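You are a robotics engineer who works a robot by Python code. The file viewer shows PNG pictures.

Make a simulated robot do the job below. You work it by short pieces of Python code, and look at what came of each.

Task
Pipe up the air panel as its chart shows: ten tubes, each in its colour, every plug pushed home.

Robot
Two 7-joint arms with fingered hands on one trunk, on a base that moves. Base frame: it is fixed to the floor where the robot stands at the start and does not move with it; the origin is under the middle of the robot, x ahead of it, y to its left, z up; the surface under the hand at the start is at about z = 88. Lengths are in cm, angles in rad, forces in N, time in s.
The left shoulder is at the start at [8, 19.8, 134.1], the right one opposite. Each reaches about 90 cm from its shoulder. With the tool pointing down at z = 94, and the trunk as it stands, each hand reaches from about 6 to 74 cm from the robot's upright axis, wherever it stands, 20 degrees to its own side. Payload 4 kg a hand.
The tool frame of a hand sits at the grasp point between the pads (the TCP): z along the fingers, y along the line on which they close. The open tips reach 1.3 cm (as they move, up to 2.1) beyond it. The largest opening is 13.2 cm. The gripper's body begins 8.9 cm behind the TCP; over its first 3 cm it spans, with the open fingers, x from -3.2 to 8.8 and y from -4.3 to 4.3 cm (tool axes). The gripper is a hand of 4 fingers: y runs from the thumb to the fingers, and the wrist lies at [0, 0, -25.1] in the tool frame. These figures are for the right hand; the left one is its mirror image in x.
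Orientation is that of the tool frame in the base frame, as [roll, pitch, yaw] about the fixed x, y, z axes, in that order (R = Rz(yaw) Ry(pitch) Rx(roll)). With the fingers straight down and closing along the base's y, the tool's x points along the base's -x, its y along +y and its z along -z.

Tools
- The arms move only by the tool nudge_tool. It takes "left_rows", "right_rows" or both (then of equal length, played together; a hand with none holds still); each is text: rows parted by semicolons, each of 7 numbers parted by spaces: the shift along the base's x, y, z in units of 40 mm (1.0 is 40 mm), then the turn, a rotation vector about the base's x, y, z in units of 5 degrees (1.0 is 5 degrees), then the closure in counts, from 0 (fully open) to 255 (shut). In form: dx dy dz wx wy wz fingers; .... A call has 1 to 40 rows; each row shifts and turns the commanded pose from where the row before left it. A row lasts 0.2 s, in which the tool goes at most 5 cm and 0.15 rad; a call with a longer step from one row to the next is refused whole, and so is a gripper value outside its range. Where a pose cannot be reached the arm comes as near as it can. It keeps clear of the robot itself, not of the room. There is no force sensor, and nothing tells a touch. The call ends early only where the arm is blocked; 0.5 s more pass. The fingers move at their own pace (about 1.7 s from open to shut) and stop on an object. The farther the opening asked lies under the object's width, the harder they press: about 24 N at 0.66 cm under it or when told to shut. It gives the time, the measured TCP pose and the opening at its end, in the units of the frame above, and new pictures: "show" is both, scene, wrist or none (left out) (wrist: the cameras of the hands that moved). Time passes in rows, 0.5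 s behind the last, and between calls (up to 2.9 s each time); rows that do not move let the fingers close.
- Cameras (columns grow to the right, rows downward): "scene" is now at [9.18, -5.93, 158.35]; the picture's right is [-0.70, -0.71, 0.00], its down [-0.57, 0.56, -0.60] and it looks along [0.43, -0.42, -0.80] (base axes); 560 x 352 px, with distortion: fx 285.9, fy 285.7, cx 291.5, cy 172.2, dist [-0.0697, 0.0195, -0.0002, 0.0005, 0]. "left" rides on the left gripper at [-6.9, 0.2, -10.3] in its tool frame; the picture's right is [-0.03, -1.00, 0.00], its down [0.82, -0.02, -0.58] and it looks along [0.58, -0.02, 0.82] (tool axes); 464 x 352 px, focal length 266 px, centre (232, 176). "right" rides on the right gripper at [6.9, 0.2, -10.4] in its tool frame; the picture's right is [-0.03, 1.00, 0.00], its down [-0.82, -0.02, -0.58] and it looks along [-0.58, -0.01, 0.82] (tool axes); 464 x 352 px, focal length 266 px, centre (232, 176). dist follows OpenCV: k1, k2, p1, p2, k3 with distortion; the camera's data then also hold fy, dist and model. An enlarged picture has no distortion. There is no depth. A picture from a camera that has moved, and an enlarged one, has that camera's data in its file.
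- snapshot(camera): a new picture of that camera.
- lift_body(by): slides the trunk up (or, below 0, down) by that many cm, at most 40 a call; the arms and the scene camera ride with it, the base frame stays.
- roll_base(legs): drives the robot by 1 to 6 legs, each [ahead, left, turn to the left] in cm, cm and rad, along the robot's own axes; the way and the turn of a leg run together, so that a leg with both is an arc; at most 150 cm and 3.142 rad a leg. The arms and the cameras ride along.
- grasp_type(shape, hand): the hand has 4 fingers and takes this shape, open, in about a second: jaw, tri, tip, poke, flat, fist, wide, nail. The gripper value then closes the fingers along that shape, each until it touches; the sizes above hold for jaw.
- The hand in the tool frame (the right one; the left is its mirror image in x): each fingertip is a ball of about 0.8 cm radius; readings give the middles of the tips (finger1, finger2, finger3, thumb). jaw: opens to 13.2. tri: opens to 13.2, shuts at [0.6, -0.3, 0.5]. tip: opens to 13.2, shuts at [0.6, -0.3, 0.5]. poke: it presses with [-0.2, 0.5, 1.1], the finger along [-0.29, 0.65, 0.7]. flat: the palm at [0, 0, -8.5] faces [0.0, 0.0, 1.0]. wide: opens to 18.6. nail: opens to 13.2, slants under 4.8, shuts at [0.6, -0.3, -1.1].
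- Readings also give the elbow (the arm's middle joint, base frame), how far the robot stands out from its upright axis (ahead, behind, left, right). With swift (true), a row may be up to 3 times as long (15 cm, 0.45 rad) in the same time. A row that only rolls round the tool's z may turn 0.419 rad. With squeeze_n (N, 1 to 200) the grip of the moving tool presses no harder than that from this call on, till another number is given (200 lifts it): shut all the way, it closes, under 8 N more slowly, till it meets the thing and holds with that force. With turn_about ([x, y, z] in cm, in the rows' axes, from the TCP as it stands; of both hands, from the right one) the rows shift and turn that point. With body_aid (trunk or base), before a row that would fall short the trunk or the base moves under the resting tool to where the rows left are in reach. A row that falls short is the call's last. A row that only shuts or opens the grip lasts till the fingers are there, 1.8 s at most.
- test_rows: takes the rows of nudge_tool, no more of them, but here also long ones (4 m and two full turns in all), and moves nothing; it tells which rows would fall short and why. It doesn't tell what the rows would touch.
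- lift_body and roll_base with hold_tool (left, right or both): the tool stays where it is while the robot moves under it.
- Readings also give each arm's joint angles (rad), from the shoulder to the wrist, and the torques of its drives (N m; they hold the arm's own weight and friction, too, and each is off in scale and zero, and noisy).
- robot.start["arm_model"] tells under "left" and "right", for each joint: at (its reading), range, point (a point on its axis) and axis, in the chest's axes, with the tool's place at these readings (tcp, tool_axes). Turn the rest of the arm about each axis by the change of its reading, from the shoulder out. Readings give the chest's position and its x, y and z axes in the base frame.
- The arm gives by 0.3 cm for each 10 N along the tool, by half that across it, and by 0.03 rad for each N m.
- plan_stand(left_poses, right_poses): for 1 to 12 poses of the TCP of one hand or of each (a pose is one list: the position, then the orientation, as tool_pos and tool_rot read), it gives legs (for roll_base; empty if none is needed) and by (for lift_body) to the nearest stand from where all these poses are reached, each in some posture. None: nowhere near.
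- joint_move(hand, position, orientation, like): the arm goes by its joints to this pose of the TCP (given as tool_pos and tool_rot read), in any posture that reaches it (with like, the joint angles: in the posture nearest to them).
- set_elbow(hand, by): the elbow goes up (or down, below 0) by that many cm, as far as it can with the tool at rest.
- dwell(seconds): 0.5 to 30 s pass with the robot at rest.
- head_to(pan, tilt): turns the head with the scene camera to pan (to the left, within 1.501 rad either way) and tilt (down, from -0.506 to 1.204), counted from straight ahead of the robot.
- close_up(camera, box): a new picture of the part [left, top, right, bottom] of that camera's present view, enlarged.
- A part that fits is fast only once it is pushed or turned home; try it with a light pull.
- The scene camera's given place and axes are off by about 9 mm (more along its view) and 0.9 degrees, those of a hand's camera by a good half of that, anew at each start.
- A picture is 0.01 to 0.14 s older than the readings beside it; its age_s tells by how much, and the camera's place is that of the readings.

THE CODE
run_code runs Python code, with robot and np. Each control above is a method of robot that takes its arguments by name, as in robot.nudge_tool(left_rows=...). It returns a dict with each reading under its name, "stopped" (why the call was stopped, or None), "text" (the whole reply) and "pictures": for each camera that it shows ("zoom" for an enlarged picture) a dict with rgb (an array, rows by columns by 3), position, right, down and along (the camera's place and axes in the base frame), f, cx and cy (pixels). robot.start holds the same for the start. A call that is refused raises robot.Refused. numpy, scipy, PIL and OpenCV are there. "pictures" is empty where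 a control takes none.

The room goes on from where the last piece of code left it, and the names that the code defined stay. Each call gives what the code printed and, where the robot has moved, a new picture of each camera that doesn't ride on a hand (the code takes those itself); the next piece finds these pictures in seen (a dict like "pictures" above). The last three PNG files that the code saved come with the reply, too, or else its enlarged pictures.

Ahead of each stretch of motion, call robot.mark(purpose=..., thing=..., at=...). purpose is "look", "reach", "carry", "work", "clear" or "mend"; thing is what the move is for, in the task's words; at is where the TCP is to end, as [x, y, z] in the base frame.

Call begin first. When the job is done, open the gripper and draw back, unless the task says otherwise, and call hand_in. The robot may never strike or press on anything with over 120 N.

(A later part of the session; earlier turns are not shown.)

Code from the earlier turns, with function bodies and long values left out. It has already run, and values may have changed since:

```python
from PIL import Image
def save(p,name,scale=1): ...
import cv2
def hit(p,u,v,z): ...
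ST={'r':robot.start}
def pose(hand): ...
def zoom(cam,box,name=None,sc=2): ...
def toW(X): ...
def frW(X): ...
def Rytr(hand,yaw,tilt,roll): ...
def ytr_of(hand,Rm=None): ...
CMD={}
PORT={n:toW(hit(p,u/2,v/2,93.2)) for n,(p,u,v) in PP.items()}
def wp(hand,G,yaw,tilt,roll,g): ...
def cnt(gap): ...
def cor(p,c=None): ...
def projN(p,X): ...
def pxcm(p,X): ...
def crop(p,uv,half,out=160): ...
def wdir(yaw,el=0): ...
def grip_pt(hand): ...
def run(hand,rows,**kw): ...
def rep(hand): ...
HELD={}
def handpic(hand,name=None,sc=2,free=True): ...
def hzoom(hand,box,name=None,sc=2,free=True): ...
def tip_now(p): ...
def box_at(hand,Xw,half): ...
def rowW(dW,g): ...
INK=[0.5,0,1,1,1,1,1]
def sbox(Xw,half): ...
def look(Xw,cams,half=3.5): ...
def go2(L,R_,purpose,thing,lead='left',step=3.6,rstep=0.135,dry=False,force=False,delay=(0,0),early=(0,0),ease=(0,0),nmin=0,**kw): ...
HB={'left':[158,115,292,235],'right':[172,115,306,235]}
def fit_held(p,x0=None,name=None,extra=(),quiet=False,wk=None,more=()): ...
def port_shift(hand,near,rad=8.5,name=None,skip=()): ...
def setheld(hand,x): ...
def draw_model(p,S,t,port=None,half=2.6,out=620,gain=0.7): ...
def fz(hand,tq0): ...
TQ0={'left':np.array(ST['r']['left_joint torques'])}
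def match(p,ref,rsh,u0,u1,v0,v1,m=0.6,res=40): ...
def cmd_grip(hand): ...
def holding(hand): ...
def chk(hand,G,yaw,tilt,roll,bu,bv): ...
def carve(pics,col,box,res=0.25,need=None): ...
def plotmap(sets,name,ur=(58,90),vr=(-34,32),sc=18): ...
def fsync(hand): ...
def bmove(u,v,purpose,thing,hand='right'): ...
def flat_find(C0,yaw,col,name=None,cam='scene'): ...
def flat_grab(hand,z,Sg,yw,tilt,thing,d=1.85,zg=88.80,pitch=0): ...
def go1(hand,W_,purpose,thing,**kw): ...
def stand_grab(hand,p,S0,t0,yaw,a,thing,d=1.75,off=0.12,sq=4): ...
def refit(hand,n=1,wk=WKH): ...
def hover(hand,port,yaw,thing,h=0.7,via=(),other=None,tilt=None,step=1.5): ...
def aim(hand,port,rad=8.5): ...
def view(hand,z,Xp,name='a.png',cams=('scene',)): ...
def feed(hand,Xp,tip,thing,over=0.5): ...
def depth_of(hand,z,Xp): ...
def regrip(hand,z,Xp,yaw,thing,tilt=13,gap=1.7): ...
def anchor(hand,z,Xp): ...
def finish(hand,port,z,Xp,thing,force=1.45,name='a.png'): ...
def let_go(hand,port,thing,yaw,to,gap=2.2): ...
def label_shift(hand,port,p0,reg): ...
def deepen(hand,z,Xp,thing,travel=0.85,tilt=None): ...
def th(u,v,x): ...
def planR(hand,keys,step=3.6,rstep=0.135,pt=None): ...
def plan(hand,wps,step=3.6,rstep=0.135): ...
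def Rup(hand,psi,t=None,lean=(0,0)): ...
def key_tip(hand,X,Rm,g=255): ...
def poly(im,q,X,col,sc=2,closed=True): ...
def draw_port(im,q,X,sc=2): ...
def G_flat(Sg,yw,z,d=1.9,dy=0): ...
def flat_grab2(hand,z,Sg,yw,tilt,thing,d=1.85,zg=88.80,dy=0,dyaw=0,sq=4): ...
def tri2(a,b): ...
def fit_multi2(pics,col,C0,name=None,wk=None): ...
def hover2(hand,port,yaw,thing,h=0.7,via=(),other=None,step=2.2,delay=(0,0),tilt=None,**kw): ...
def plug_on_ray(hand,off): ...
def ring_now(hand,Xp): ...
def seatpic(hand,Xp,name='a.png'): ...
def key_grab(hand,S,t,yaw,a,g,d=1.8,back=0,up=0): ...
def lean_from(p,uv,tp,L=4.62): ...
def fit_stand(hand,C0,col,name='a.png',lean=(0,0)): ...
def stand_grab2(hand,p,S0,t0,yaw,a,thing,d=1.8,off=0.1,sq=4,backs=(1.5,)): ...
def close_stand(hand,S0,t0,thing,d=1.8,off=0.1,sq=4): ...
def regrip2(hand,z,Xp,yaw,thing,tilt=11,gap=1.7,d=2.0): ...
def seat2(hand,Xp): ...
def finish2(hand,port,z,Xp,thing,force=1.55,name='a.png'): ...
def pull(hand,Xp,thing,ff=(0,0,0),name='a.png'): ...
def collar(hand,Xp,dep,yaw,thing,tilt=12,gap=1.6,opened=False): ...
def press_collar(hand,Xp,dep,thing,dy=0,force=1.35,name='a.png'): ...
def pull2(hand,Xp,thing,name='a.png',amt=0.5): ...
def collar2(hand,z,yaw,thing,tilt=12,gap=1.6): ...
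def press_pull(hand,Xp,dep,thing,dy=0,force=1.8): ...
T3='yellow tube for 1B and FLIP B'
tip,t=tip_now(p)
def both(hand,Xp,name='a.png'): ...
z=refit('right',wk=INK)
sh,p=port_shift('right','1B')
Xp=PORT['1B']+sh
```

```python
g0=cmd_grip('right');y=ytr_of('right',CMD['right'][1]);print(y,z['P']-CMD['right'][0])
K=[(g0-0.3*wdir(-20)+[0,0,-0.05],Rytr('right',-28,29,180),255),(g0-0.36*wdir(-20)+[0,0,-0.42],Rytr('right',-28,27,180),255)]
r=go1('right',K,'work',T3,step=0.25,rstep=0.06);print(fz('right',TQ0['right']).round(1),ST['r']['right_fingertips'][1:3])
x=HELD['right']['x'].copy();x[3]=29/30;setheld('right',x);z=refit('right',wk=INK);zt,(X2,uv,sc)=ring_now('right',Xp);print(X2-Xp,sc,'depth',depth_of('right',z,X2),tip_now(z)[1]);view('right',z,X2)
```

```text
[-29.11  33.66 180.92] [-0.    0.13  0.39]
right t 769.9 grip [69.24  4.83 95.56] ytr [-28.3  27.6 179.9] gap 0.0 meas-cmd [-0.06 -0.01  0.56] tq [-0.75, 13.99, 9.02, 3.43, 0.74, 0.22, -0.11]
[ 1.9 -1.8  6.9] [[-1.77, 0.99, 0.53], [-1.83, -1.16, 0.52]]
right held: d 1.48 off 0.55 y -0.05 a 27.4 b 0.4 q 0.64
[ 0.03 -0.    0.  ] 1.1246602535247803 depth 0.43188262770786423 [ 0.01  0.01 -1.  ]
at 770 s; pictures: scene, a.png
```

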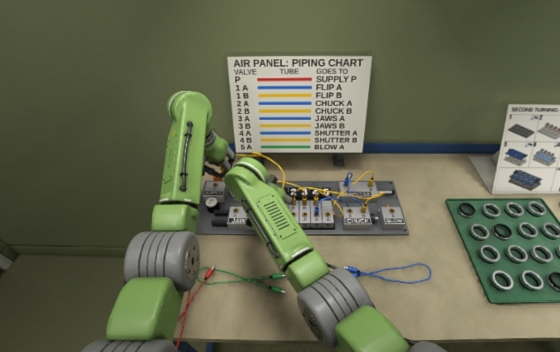

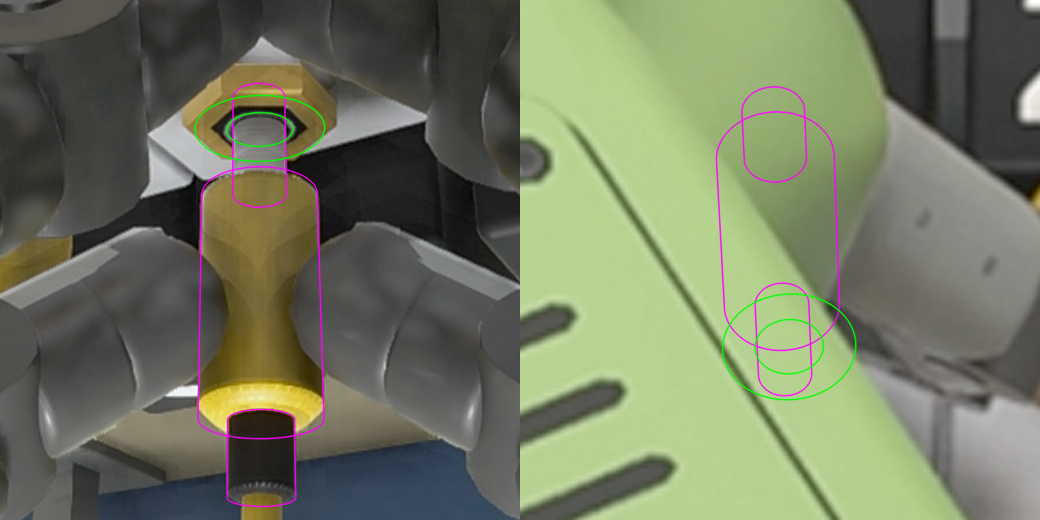

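```python
import inspect
rep('right');rep('left');print(Xp,X2,fz('right',TQ0['right']))
both('right',Xp,'a.png')
p=robot.snapshot(camera='scene')['pictures']['scene'];save(p,'b.png',2)
handpic('right','c.png',2,free=False);
```

```text
right t 769.9 grip [69.24  4.83 95.56] ytr [-28.3  27.6 179.9] gap 0.0 meas-cmd [-0.06 -0.01  0.56] tq [-0.75, 13.99, 9.02, 3.43, 0.74, 0.22, -0.11]
left t 769.9 grip [ 74.92  21.9  105.  ] ytr [ -6.5  15.6 181.4] gap 0.15 meas-cmd [-0.08 -0.1   0.  ] tq [0.16, 17.43, 12.06, 5.71, 0.29, 0.28, 0.01]
[69.8   4.53 93.13] [69.83  4.53 93.13] [ 1.94 -1.79  6.87]
at 770 s; pictures: a.png, b.png, c.png
```

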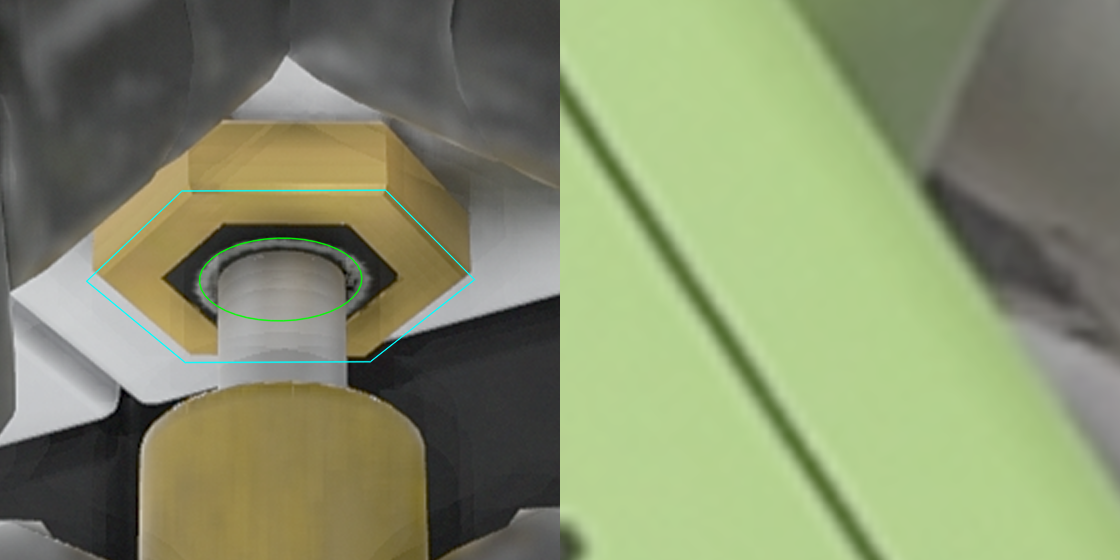

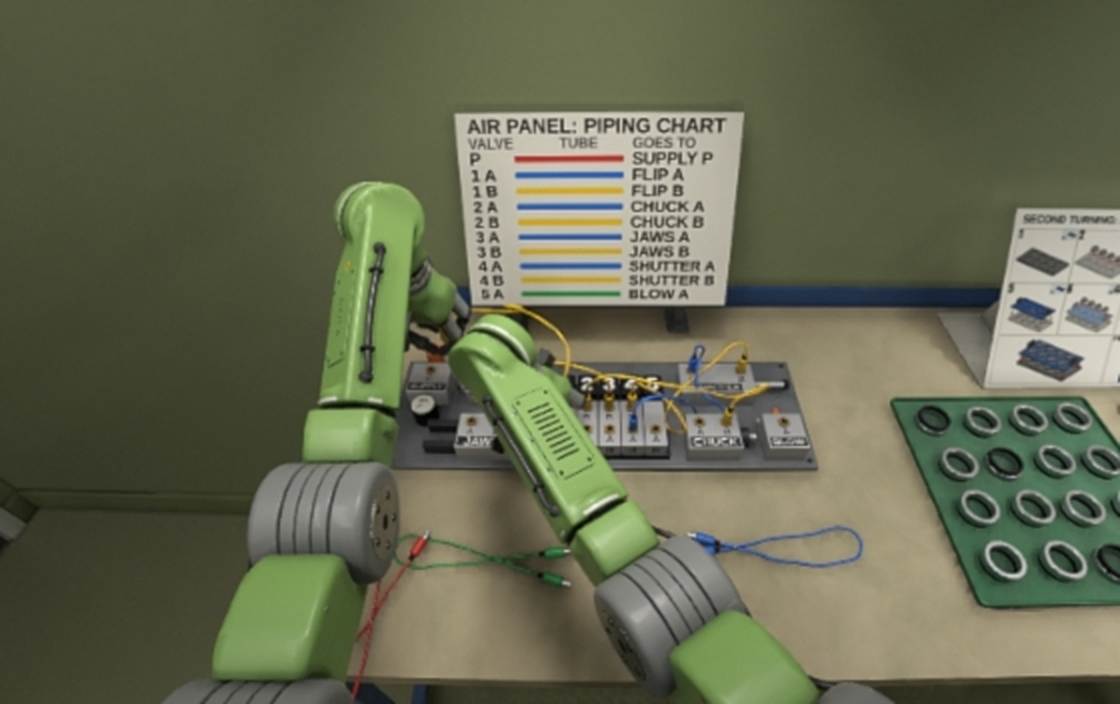

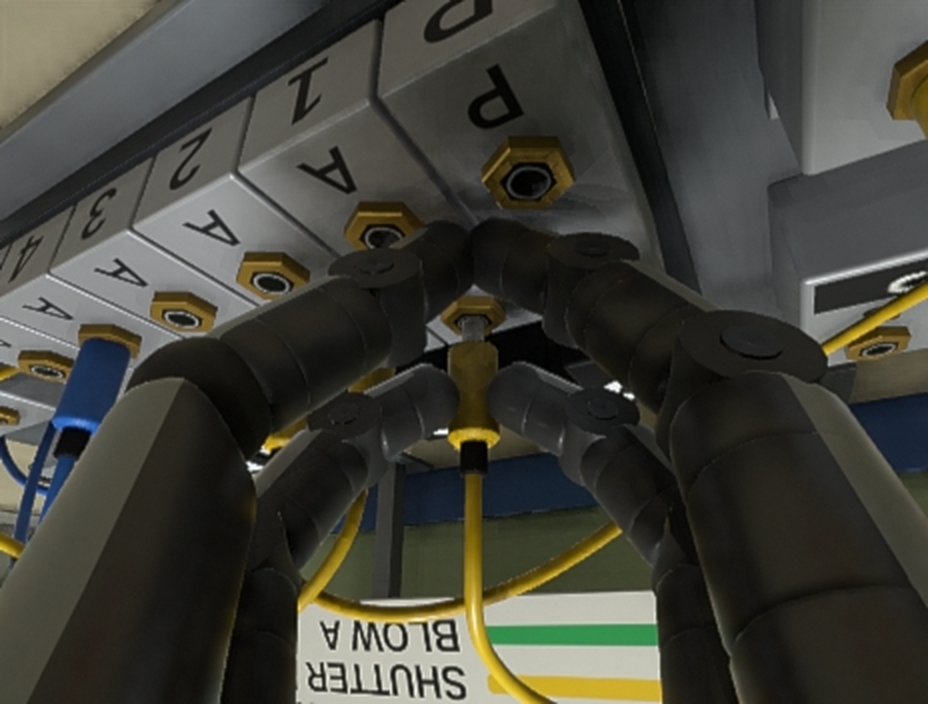

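```python
g=cmd_grip('right');print(g)
go1('right',[wp('right',g+[0.03,0,0.1],-26,14,180,255)],'work',T3,step=0.7,rstep=0.07)
rep('right');print(fz('right',TQ0['right']))
z=refit('right',wk=INK);zt,(X3,uv,sc)=ring_now('right',Xp);print(X3,sc);dep=anchor('right',z,X3);print(HELD['right']['x'],tip_now(z))
both('right',Xp,'a.png')
```

```text
[69.31  4.86 94.98]
right t 771.7 grip [69.26  4.96 95.23] ytr [-26.3  14.2 180.4] gap 0.0 meas-cmd [-0.08  0.1   0.14] tq [0.3, 19.83, 12.71, 6.27, -0.27, 0.14, 0.02]
right t 771.7 grip [69.26  4.96 95.23] ytr [-26.3  14.2 180.4] gap 0.0 meas-cmd [-0.08  0.1   0.14] tq [0.3, 19.83, 12.71, 6.27, -0.27, 0.14, 0.02]
[ 0.4  -0.88 -0.75]
right held: d 1.03 off 1.21 y -0.08 a 25.3 b -0.5 q 0.43
[69.84  4.58 93.13] 1.4582605361938477
in tool: d 1.00 off 1.15 y -0.08 a 25.3 b -0.5
anchored by -0.06, depth 0.38
[ 1.    1.15 -0.08  0.84 -0.02] (array([69.78,  4.6 , 92.76]), array([-0.18,  0.07, -0.98]))
at 772 s; pictures: scene, a.png
```

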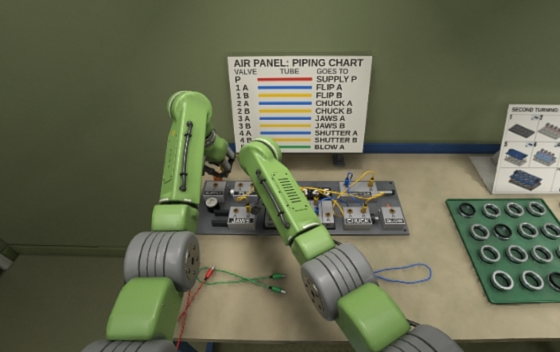

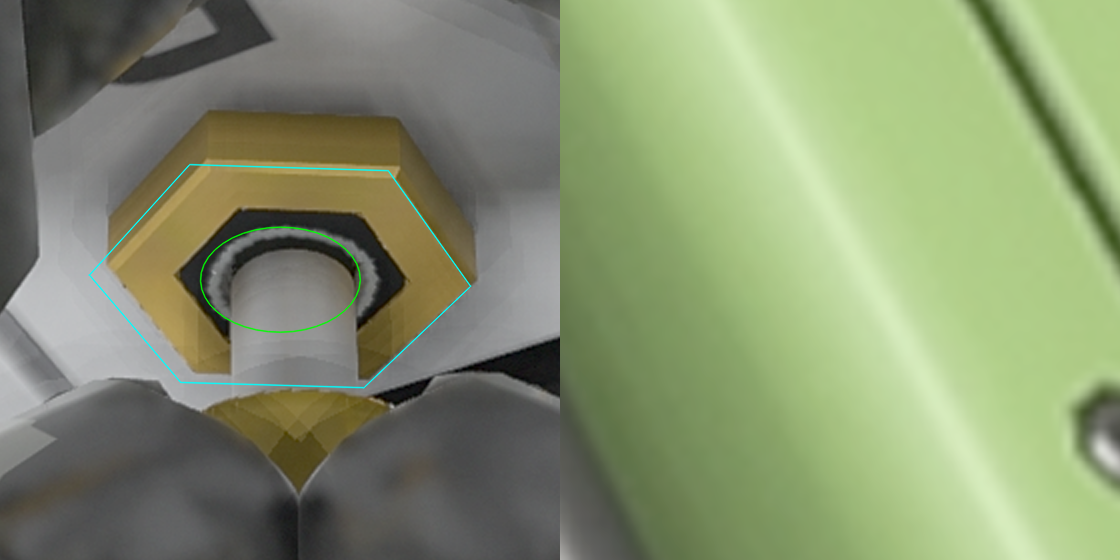

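```python
handpic('right','c.png',2,free=False);z=hzoom('right',[HB['right'][0]-4,122,HB['right'][2]+4,250],free=False);fit_held(z,HELD['right']['x'],name='b.png',wk=INK);print(ST['r']['right_fingertips'])
```

```text
right held: d 1.03 off 1.22 y -0.08 a 25.5 b -0.5 q 0.44
[[1.77, 0.63, 0.68], [-1.75, 0.55, 0.46], [-1.78, -0.85, 0.39], [1.78, -0.54, 0.59]]
at 772 s; pictures: c.png, b.png
```

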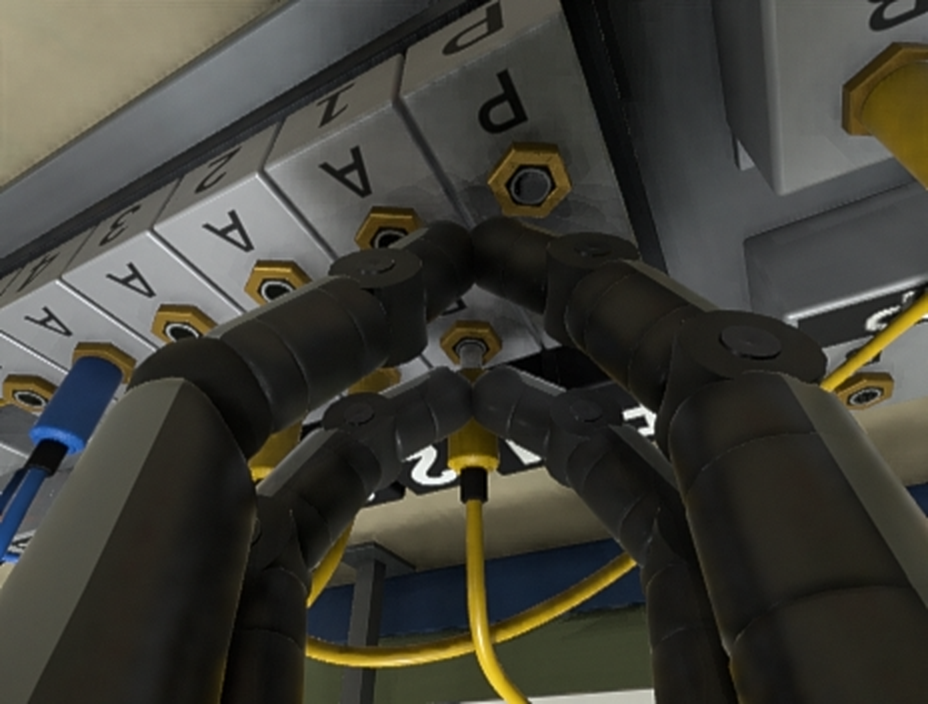

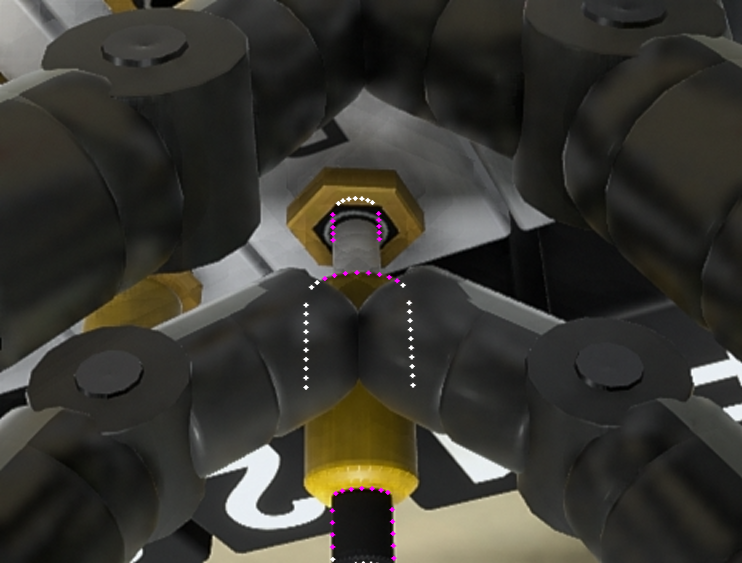

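```python
dep=anchor('right',z,X3);tip,t=tip_now(z);S=tip-1.28*t;G=S-3.12*t;print(S,t,G)
robot.mark(purpose='mend',thing=T3,at=list(frW(G).round(1)))
run('right',[rowW([0,0,0.14],cnt(1.6))])
go1('right',[wp('right',G+[-0.1,0.03,0],-26,14,180,cnt(1.6))],'mend',T3,step=0.7,rstep=0.09)
z=hzoom('right',[HB['right'][0],105,HB['right'][2],235],free=False);fit_held(z,[3.12,0.1,0,25/30,0],name='b.png',wk=INK)
zt,(X3,uv,sc)=ring_now('right',Xp);print(X3,sc);dep=anchor('right',z,X3);print(tip_now(z))
```

```text
in tool: d 1.00 off 1.16 y -0.08 a 25.5 b -0.5
anchored by -0.07, depth 0.38
[70.01  4.51 94.01] [-0.18  0.08 -0.98] [70.57  4.27 97.07]
right t 774.6 grip [70.38  4.4  97.14] ytr [-26.   14.1 180.1] gap 1.47 meas-cmd [-0.09  0.1   0.07] tq [-0.22, 19.33, 13.22, 6.42, -0.14, -0.06, -0.1]
right held: d 2.93 off -0.42 y -0.17 a 18.0 b 0.6 q 0.79
[69.81  4.61 93.13] 1.5103871822357178
in tool: d 3.01 off -0.34 y -0.17 a 18.0 b 0.6
anchored by 0.12, depth 0.27
(array([69.79,  4.62, 92.86]), array([-0.06,  0.04, -1.  ]))
at 775 s; pictures: scene, b.png
```

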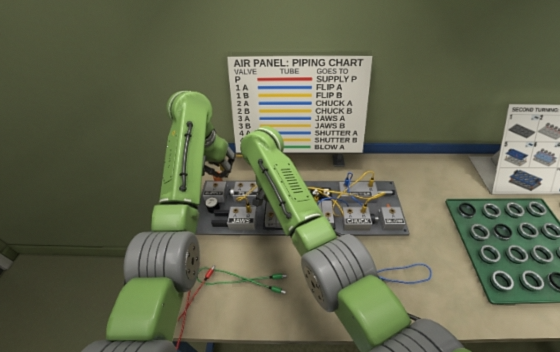

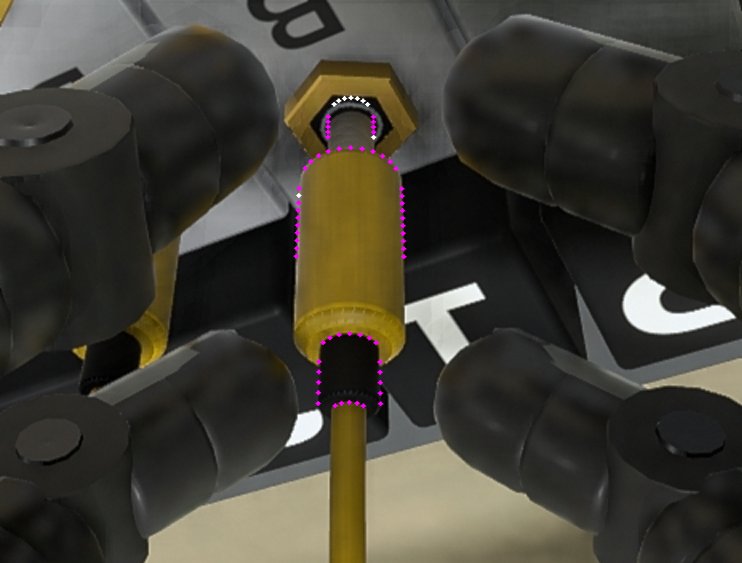

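```python
tip,t=tip_now(z);S=tip-1.28*t;G=S-3.12*t;g=grip_pt('right');print(G,g,cmd_grip('right'))
go1('right',[wp('right',cmd_grip('right')+(G-g)-0.03*wdir(-26),-26,13,180,cnt(1.6))],'work',T3,step=0.7,rstep=0.09)
z=hzoom('right',[HB['right'][0],105,HB['right'][2],235],free=False);fit_held(z,[3.12,0.05,0,17/30,0],name='b.png',wk=INK)
zt,(X3,uv,sc)=ring_now('right',Xp);print(X3,sc);dep=anchor('right',z,X3);print(tip_now(z))
```

```text
[70.04  4.45 97.25] [70.38  4.4  97.14] [70.47  4.3  97.07]
right t 775.4 grip [70.02  4.43 97.39] ytr [-26.3  12.9 180.4] gap 1.47 meas-cmd [-0.07  0.07  0.21] tq [-0.65, 20.56, 13.43, 6.02, -0.07, 0.0, 0.03]
right held: d 3.19 off 0.01 y -0.06 a 17.7 b 1.0 q 0.73
[69.66  4.67 93.13] 1.4842994213104248
in tool: d 3.17 off -0.01 y -0.06 a 17.7 b 1.0
anchored by -0.03, depth 0.30
(array([69.65,  4.69, 92.84]), array([-0.07,  0.05, -1.  ]))
at 775 s; pictures: scene, b.png
```

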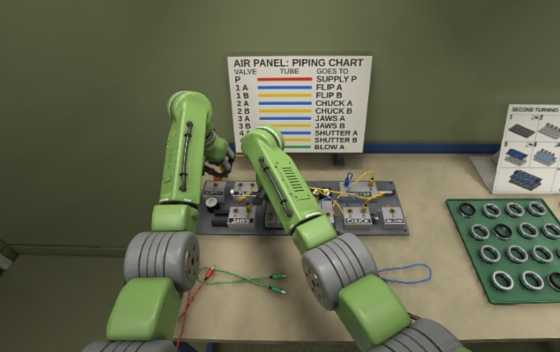

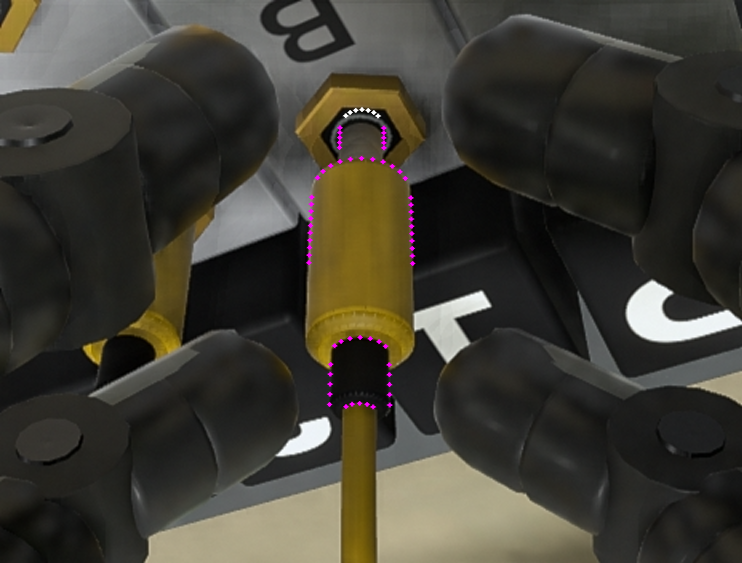

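```python
robot.mark(purpose='work',thing=T3,at=list((CMD['right'][0]-[0,0,1]).round(1)))
run('right',[rowW([0,0,0],255),rowW([-0.15,0.15,-0.2],255)],squeeze_n=12)
print(ST['r']['right_fingertips'])
ok=press_pull('right',X3,dep+0.2,T3,dy=0);print(ok)
```

```text
[[1.88, 0.64, 0.45], [-1.78, 1.0, 0.42], [-1.73, -0.69, 0.62], [1.77, -0.42, 0.48]]
pressed: grip [69.8   4.71 96.46] lag [0.09 0.17 1.81] F [-5.7 -3.7 29.1] tips [[-1.75, 0.78, 0.5], [-1.8, -0.67, 0.5]]
drop 0.71 (wanted 0.78)
False
at 778 s; pictures: scene, b.png
```

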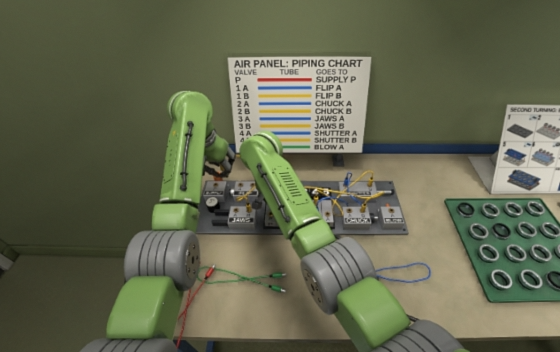

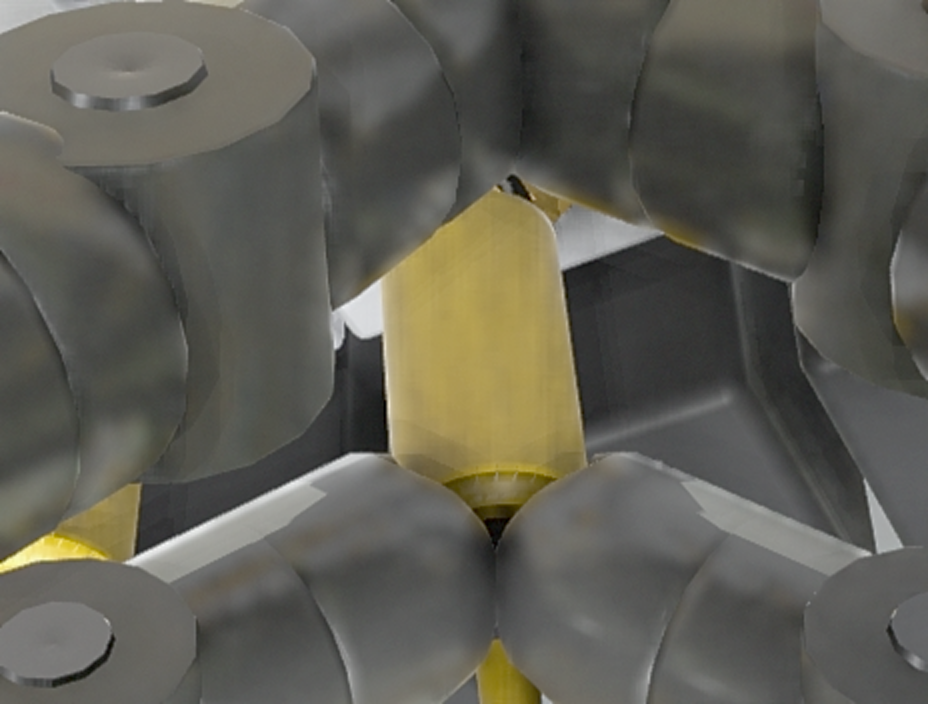

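```python
robot.mark(purpose='mend',thing=T3,at=list(pose('right')[0].round(1)))
run('right',[rowW([0.05,0.05,0.6],255),rowW([0.05,0.05,0.6],255),rowW([0,0,0.5],255),rowW([0,0,0],cnt(1.6))]);rep('right')
z=hzoom('right',[HB['right'][0],105,HB['right'][2],235],free=False);fit_held(z,[3.12,0.05,0,13/30,0],name='b.png',wk=INK)
zt,(X3,uv,sc)=ring_now('right',Xp);print(X3,sc);dep=anchor('right',z,X3);print(tip_now(z));seatpic('right',X3);
```

```text
right t 780.3 grip [69.8   4.57 96.31] ytr [-26.4  12.9 180.4] gap 1.71 meas-cmd [-0.   -0.08  0.02] tq [0.08, 20.34, 12.15, 6.21, -0.18, 0.07, -0.08]
right held: d 2.65 off 0.10 y -0.03 a 14.6 b -0.6 q 0.76
[69.82  4.57 93.13] 1.1009598970413208
in tool: d 2.70 off 0.15 y -0.03 a 14.6 b -0.6
anchored by 0.07, depth 0.84
(array([69.8 ,  4.59, 92.29]), array([-0.03,  0.  , -1.  ]))
-0.6689004455126042 204.4996739840011
at 780 s; pictures: scene, b.png, a.png
```

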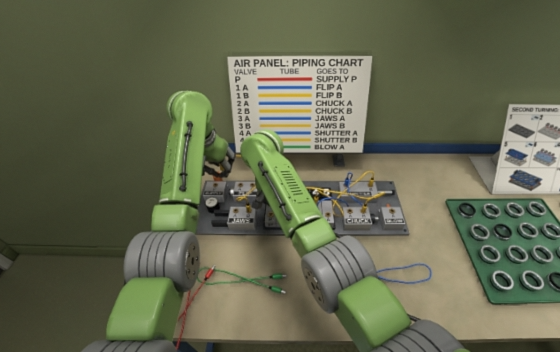

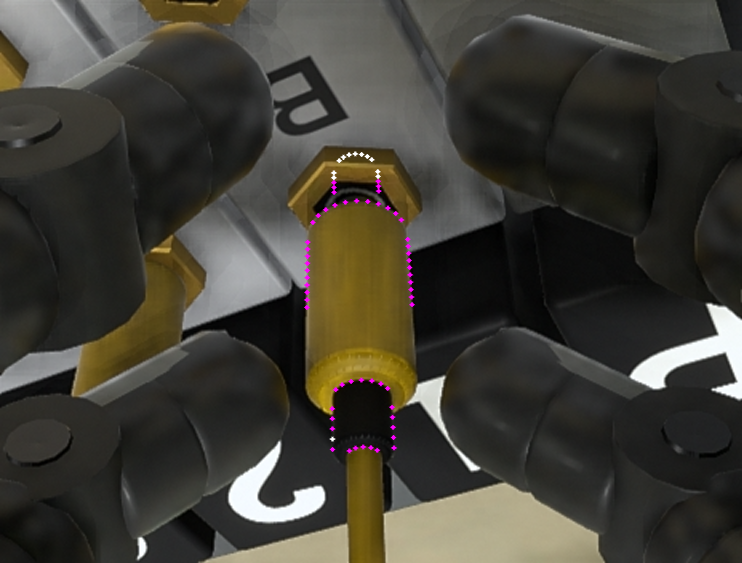

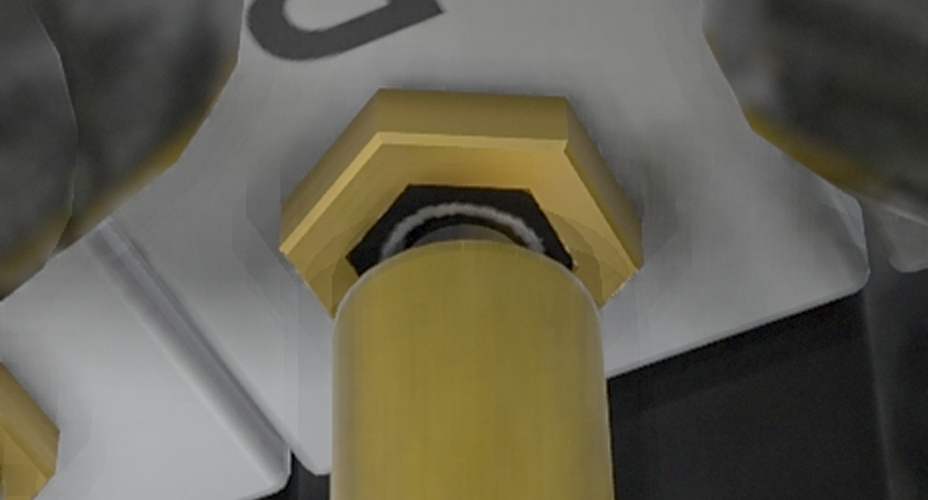

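```python
tip,t=tip_now(z);S=tip-1.28*t;G=S-3.12*t;g=grip_pt('right');print(G,g,cmd_grip('right'))
go1('right',[wp('right',cmd_grip('right')+(G-g)+0.03*wdir(-26),-26,12,180,cnt(1.6))],'mend',T3,step=0.7,rstep=0.09)
z=hzoom('right',[HB['right'][0],105,HB['right'][2],235],free=False);fit_held(z,[3.12,0.05,0,13/30,0],name='c.png',wk=INK)
dep=anchor('right',z,X3);x=HELD['right']['x'];print(tip_now(z))
if abs(x[1])<0.12 and abs(x[0]-3.12)<0.2:
    ok=press_pull('right',X3,dep,T3,dy=x[2]);print(ok)
```

```text
[69.94  4.58 96.69] [69.8   4.57 96.31] [69.8   4.65 96.28]
right t 780.9 grip [70.05  4.63 96.7 ] ytr [-26.7  11.7 180.7] gap 1.69 meas-cmd [ 0.08 -0.02  0.04] tq [-0.14, 20.46, 12.53, 5.62, -0.03, -0.07, -0.03]
right held: d 2.99 off -0.05 y -0.15 a 12.7 b -0.5 q 0.75
in tool: d 2.94 off -0.10 y -0.15 a 12.7 b -0.5
anchored by -0.06, depth 0.80
(array([69.82,  4.59, 92.34]), array([-0.02, -0.  , -1.  ]))
pressed: grip [69.92  4.42 95.94] lag [ 0.13 -0.08  1.49] F [-2.2 -4.1 23.5] tips [[-1.82, 0.75, 0.48], [-1.72, -0.76, 0.55]]
drop 0.76 (wanted 0.48)
pull: grip [69.96  4.46 96.08] rise 0.15 lag [ 0.02 -0.04 -0.31] F [-0.4 -1.6 -3.1]
True
at 785 s; pictures: scene, c.png, b.png, a.png
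```

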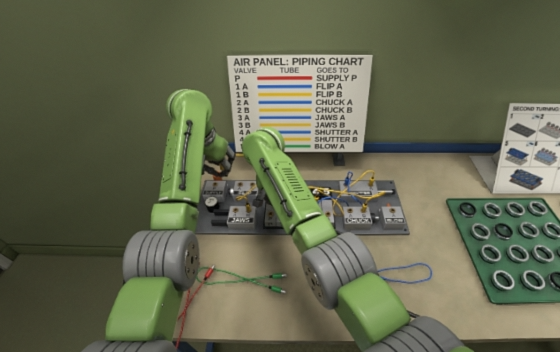

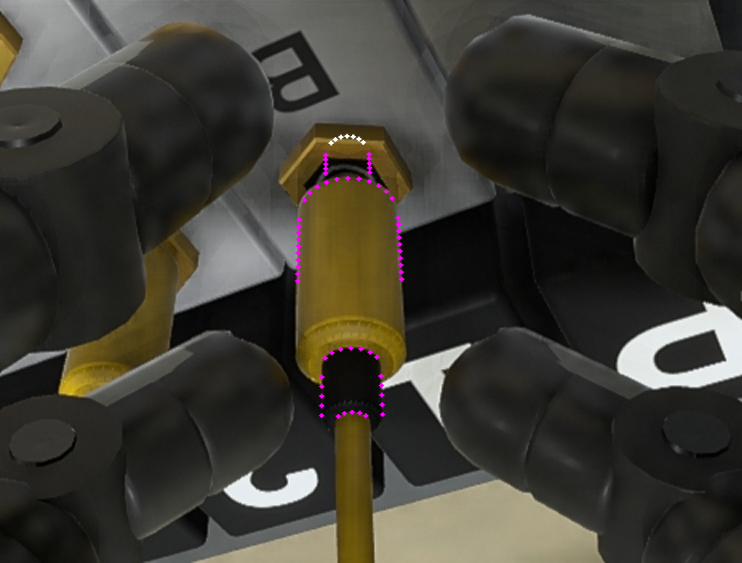

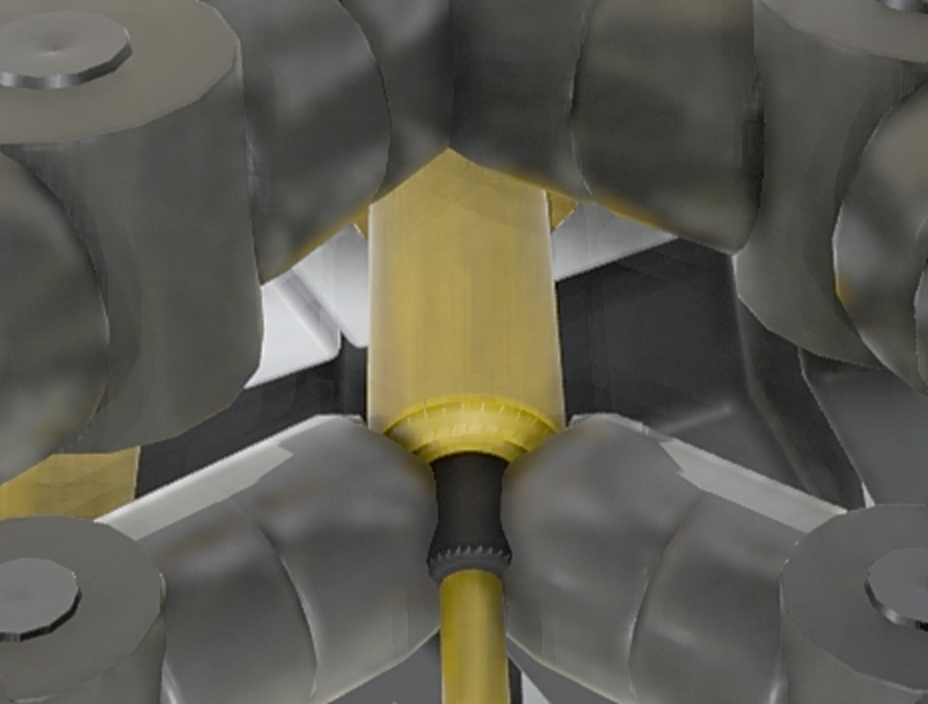

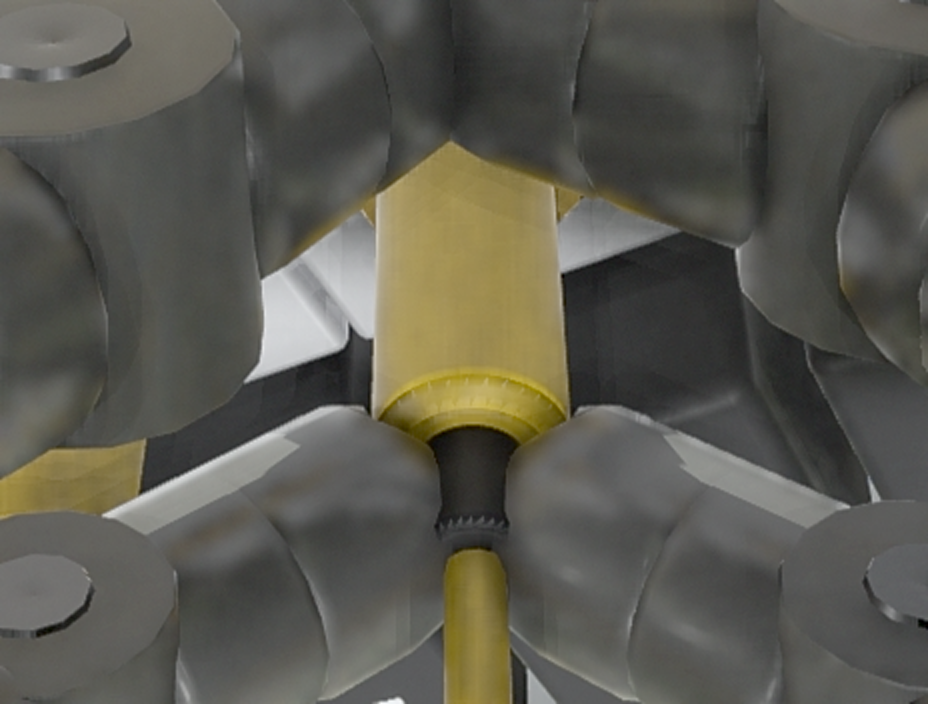

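```python
W_=let_go('right','1B',T3,-26,np.array([62,0,104.]));seatpic('right',X3);
p=robot.snapshot(camera='scene')['pictures']['scene'];handpic('left','b.png',2);
```

```text
-0.6828030956454033 206.33827839130862
at 786 s; pictures: scene, a.png, b.png
```

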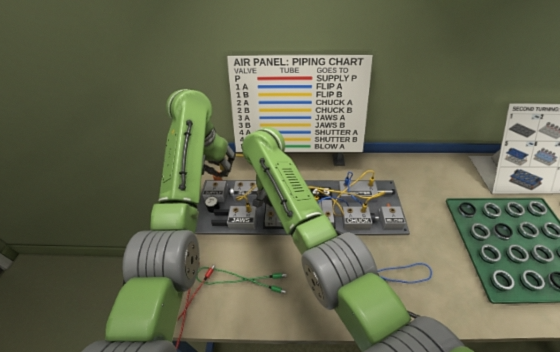

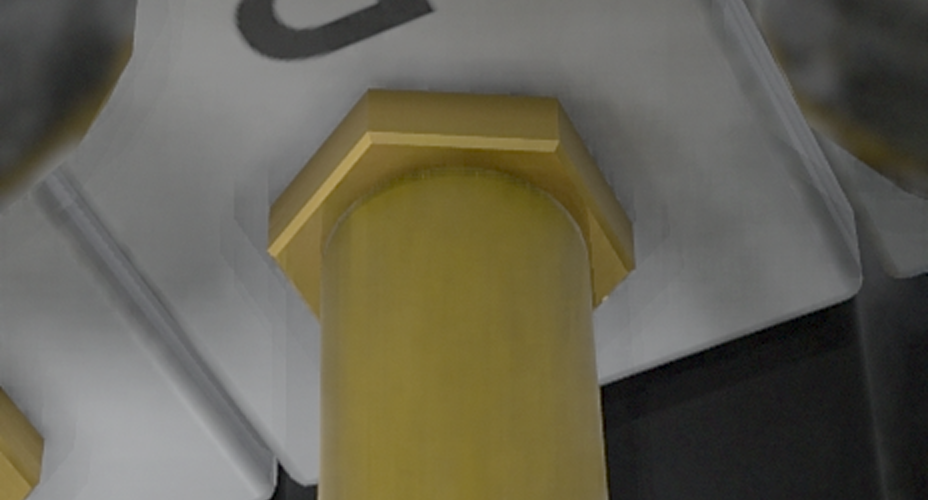

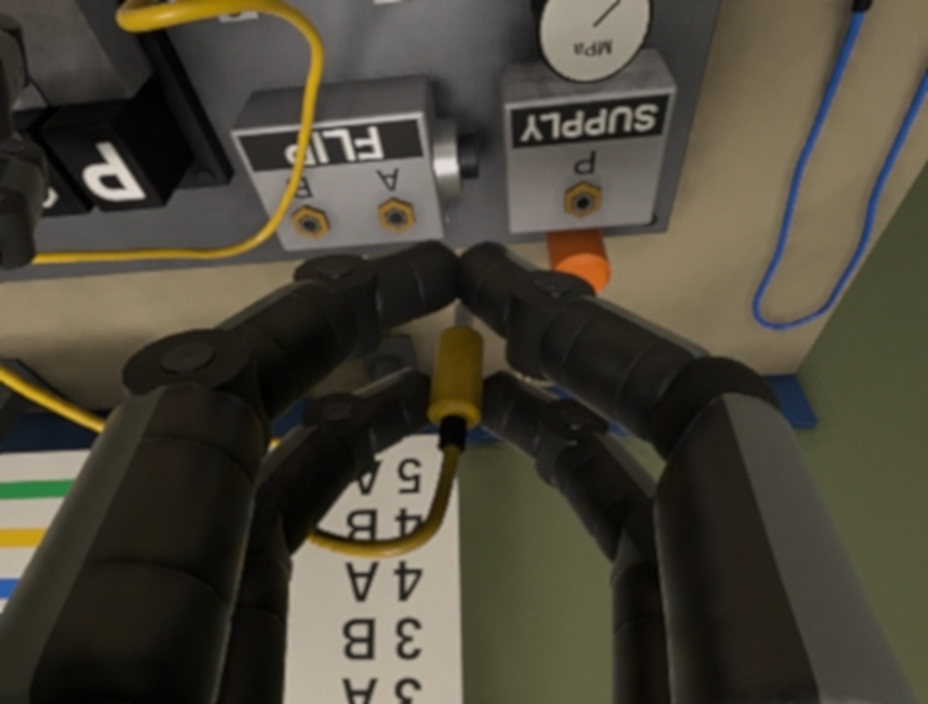

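```python
pL0=handpic('left')
R_=[W_[0],wp('right',np.array([64,6,100.5]),-22,15,180,cnt(2.2)),wp('right',np.array([58,-6,106.]),0,25,180,cnt(2.2))]
L_=[wp('left',np.array([76.5,16.5,102.5]),-15,15,180,255)]
go2(L_,R_,'clear',T3,lead='right',step=2.0,rstep=0.1,delay=(3,0))
pL1=handpic('left','b.png',2);zs=zoom('scene',sbox(np.array([74,14,96.]),10),'a.png',2)
```

```text
left t 789.8 grip [ 76.46  16.45 102.44] ytr [-16.5  14.9 178.6] gap 0.12 meas-cmd [-0.04 -0.05 -0.06] tq [0.87, 18.55, 12.69, 6.11, 0.38, 0.12, -0.04]
right t 789.8 grip [ 58.06  -6.   106.  ] ytr [ -0.  25. 180.] gap 2.21 meas-cmd [ 0.06  0.   -0.  ] tq [-0.38, 9.74, 10.98, 5.34, -0.19, 0.19, -0.01]
at 790 s; pictures: scene, b.png, a.png
```

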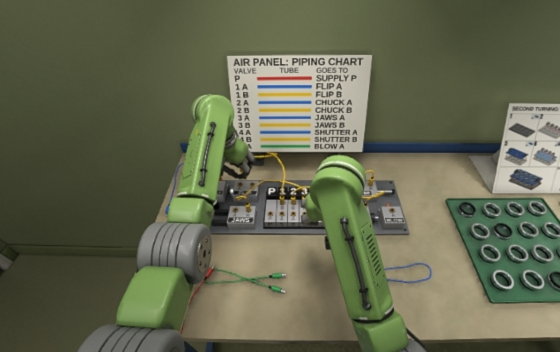

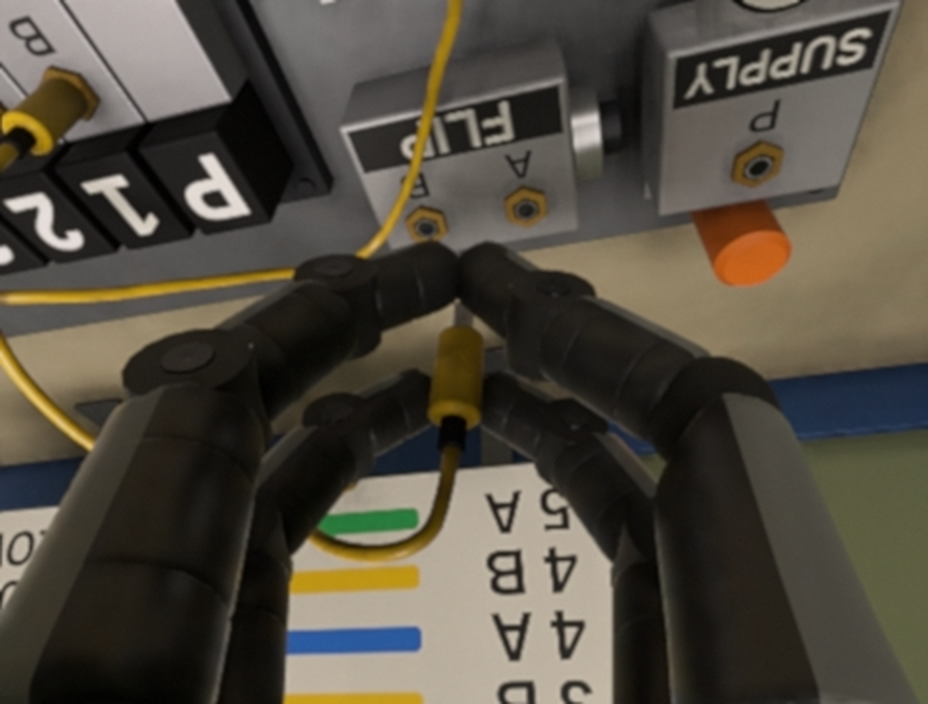

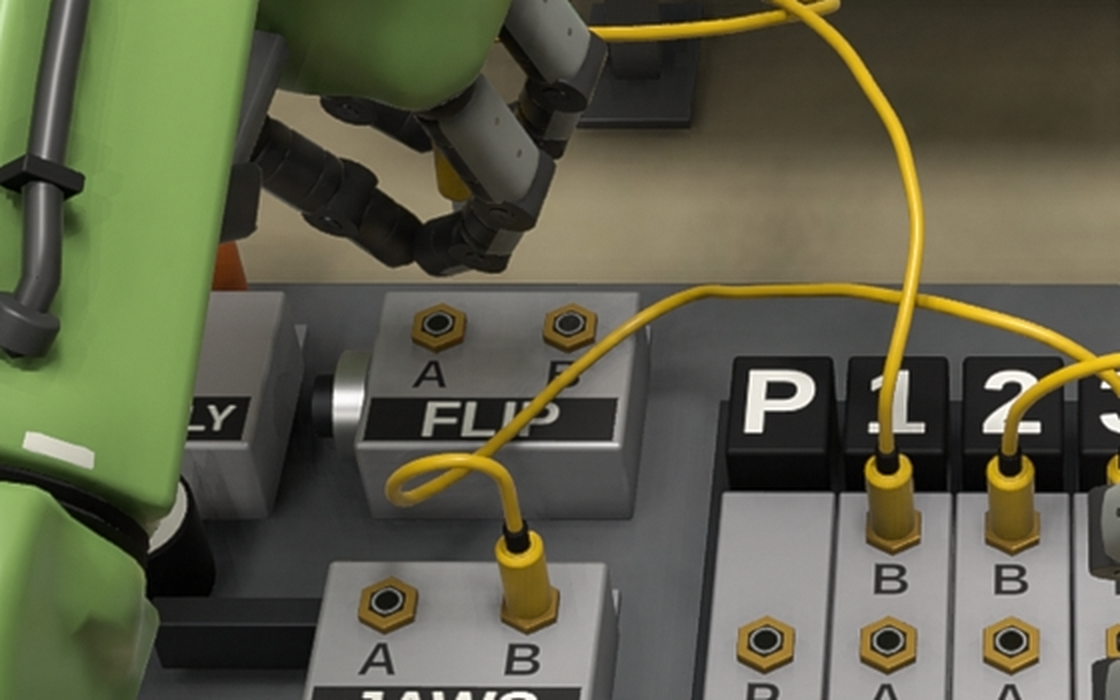

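```python
def rayW(p,uv,zs):
    q=cor(p);return np.array([toW(hit(q,uv[0],uv[1],z_)) for z_ in zs])
def match_curve(pa,ptsa,pb,ptsb,sa=2,sb=2,zr=(89,110)):
    """for points in picture a find the height at which they project on the polyline in picture b"""
    B=np.array(ptsb,float)/sb;Bd=np.vstack([np.linspace(B[i],B[i+1],30) for i in range(len(B)-1)]);out=[]
    for uv in np.array(ptsa,float)/sa:
        zs_=np.arange(zr[0],zr[1],0.1);X=rayW(pa,uv,zs_);pr=np.array([projN(cor(pb),frW(x))[0] for x in X]);d=np.linalg.norm(pr[:,None]-Bd[None],axis=2).min(1);i=d.argmin();out.append(X[i]);print(X[i].round(1),'%.1f'%d[i])
    return np.array(out)
c=match_curve(pL1,[(455,10),(440,70),(425,130),(405,195),(370,250),(280,275)],zs,[(395,490),(410,500),(470,465),(540,405),(620,335),(700,292),(850,290),(920,300)])
```

```text
[70.1 17.7 94.4] 0.6
[71.9 16.7 93.4] 0.2
[73.9 15.6 92.9] 0.2
[76.4 14.  92.5] 0.6
[78.6 11.7 92.5] 0.3
[77.6  8.4 94.4] 0.7
at 790 s; pictures: none, as the robot has not moved
```

```python
sh,p=port_shift('left','FB',rad=14,name='c.png');print(sh)
hover2('left','FB',-12,T3,h=0.8)
Xp,tip,t,ok=aim('left','FB',rad=5);both('left',Xp,'a.png');handpic('left','b.png',2);
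```

```text
[('SUP', array([ 0.14, -0.04])), ('FA', array([ 0.13, -0.  ])), ('FB', array([0.13, 0.02]))]
[0.13 0.01 0.  ]
left t 790.9 grip [77.53 14.45 96.85] ytr [-22.2  17.3 170.3] gap 0.12 meas-cmd [-0.07 -0.11 -0.22] tq [0.69, 19.08, 12.26, 6.06, 0.27, 0.29, 0.03]
left held: d 1.83 off -0.22 y 0.08 a 19.0 b -3.3 q 0.90
[('FA', array([0.  , 0.03]))]
tip-port [-0.29 -0.02  0.76] axis [-0.03  0.01 -1.  ] ports seen
at 791 s; pictures: scene, c.png, a.png, b.png
```

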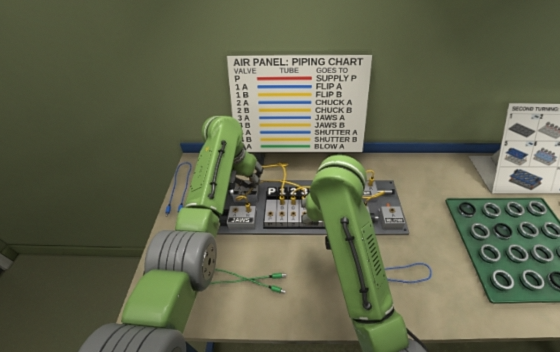

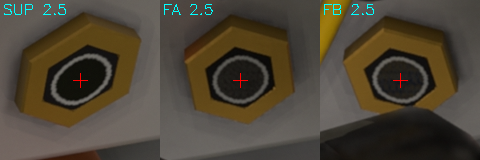

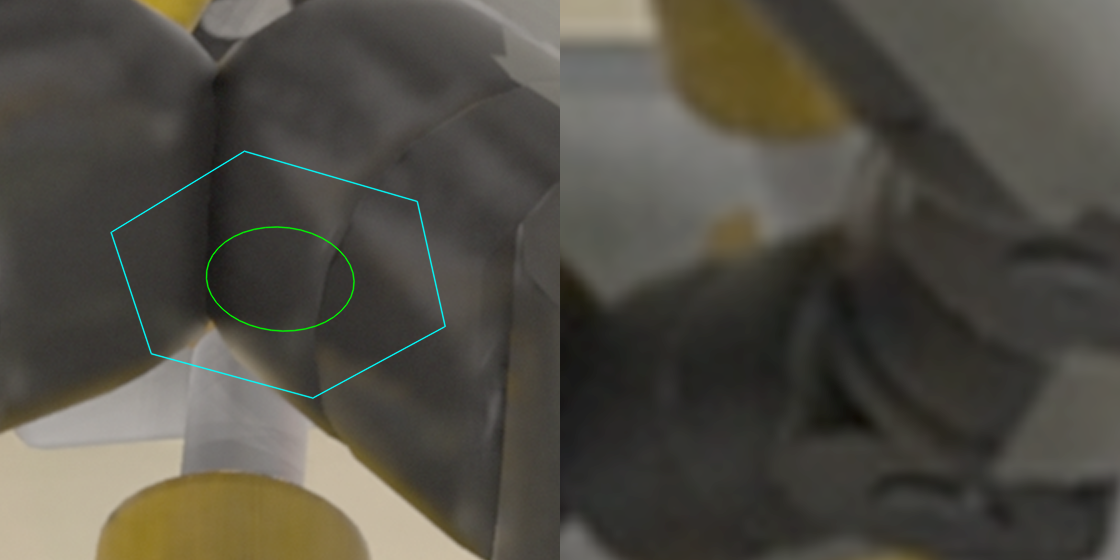

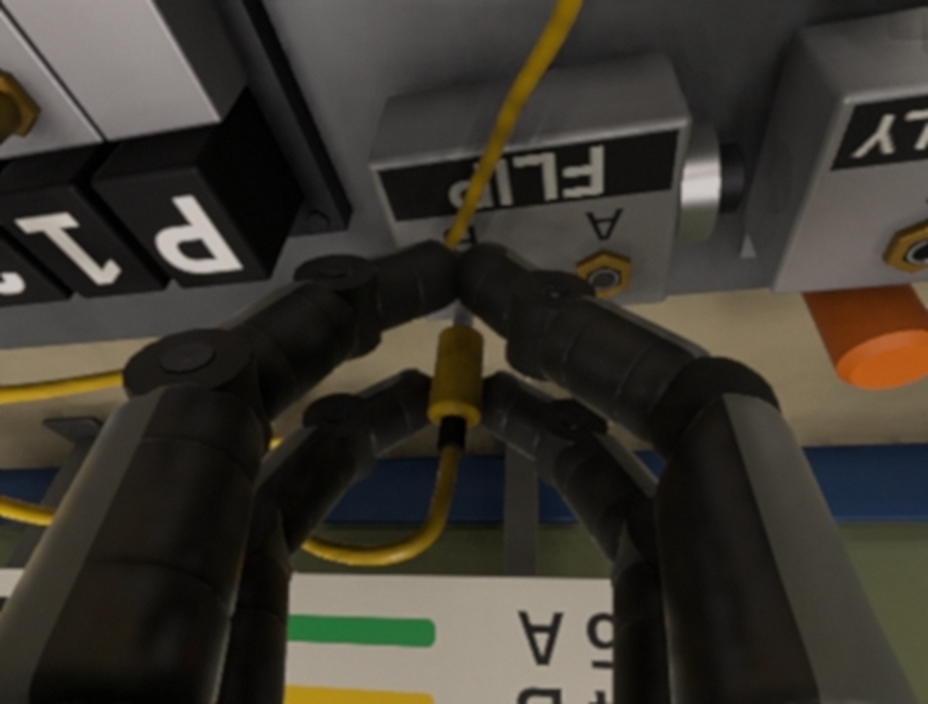

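```python
z=refit('left');x0=HELD['left']['x'].copy();zz=look(Xp+[0,0,1.5],['scene'],2.5)[0];ims=[]
for off in (-0.22,0.05):
    setheld('left',x0);plug_on_ray('left',off);tip,t=tip_now(z);print(off,tip-Xp);ims.append(draw_model(zz,tip-1.28*t,t,Xp,half=1.8,out=520))
Image.fromarray(np.hstack(ims)).save('a.png')
```

```text
left held: d 1.83 off -0.22 y 0.08 a 19.0 b -3.3 q 0.90
-0.22 [-0.3  -0.05  0.71]
0.05 [-0.05 -0.11  0.49]
at 791 s; pictures: a.png
```

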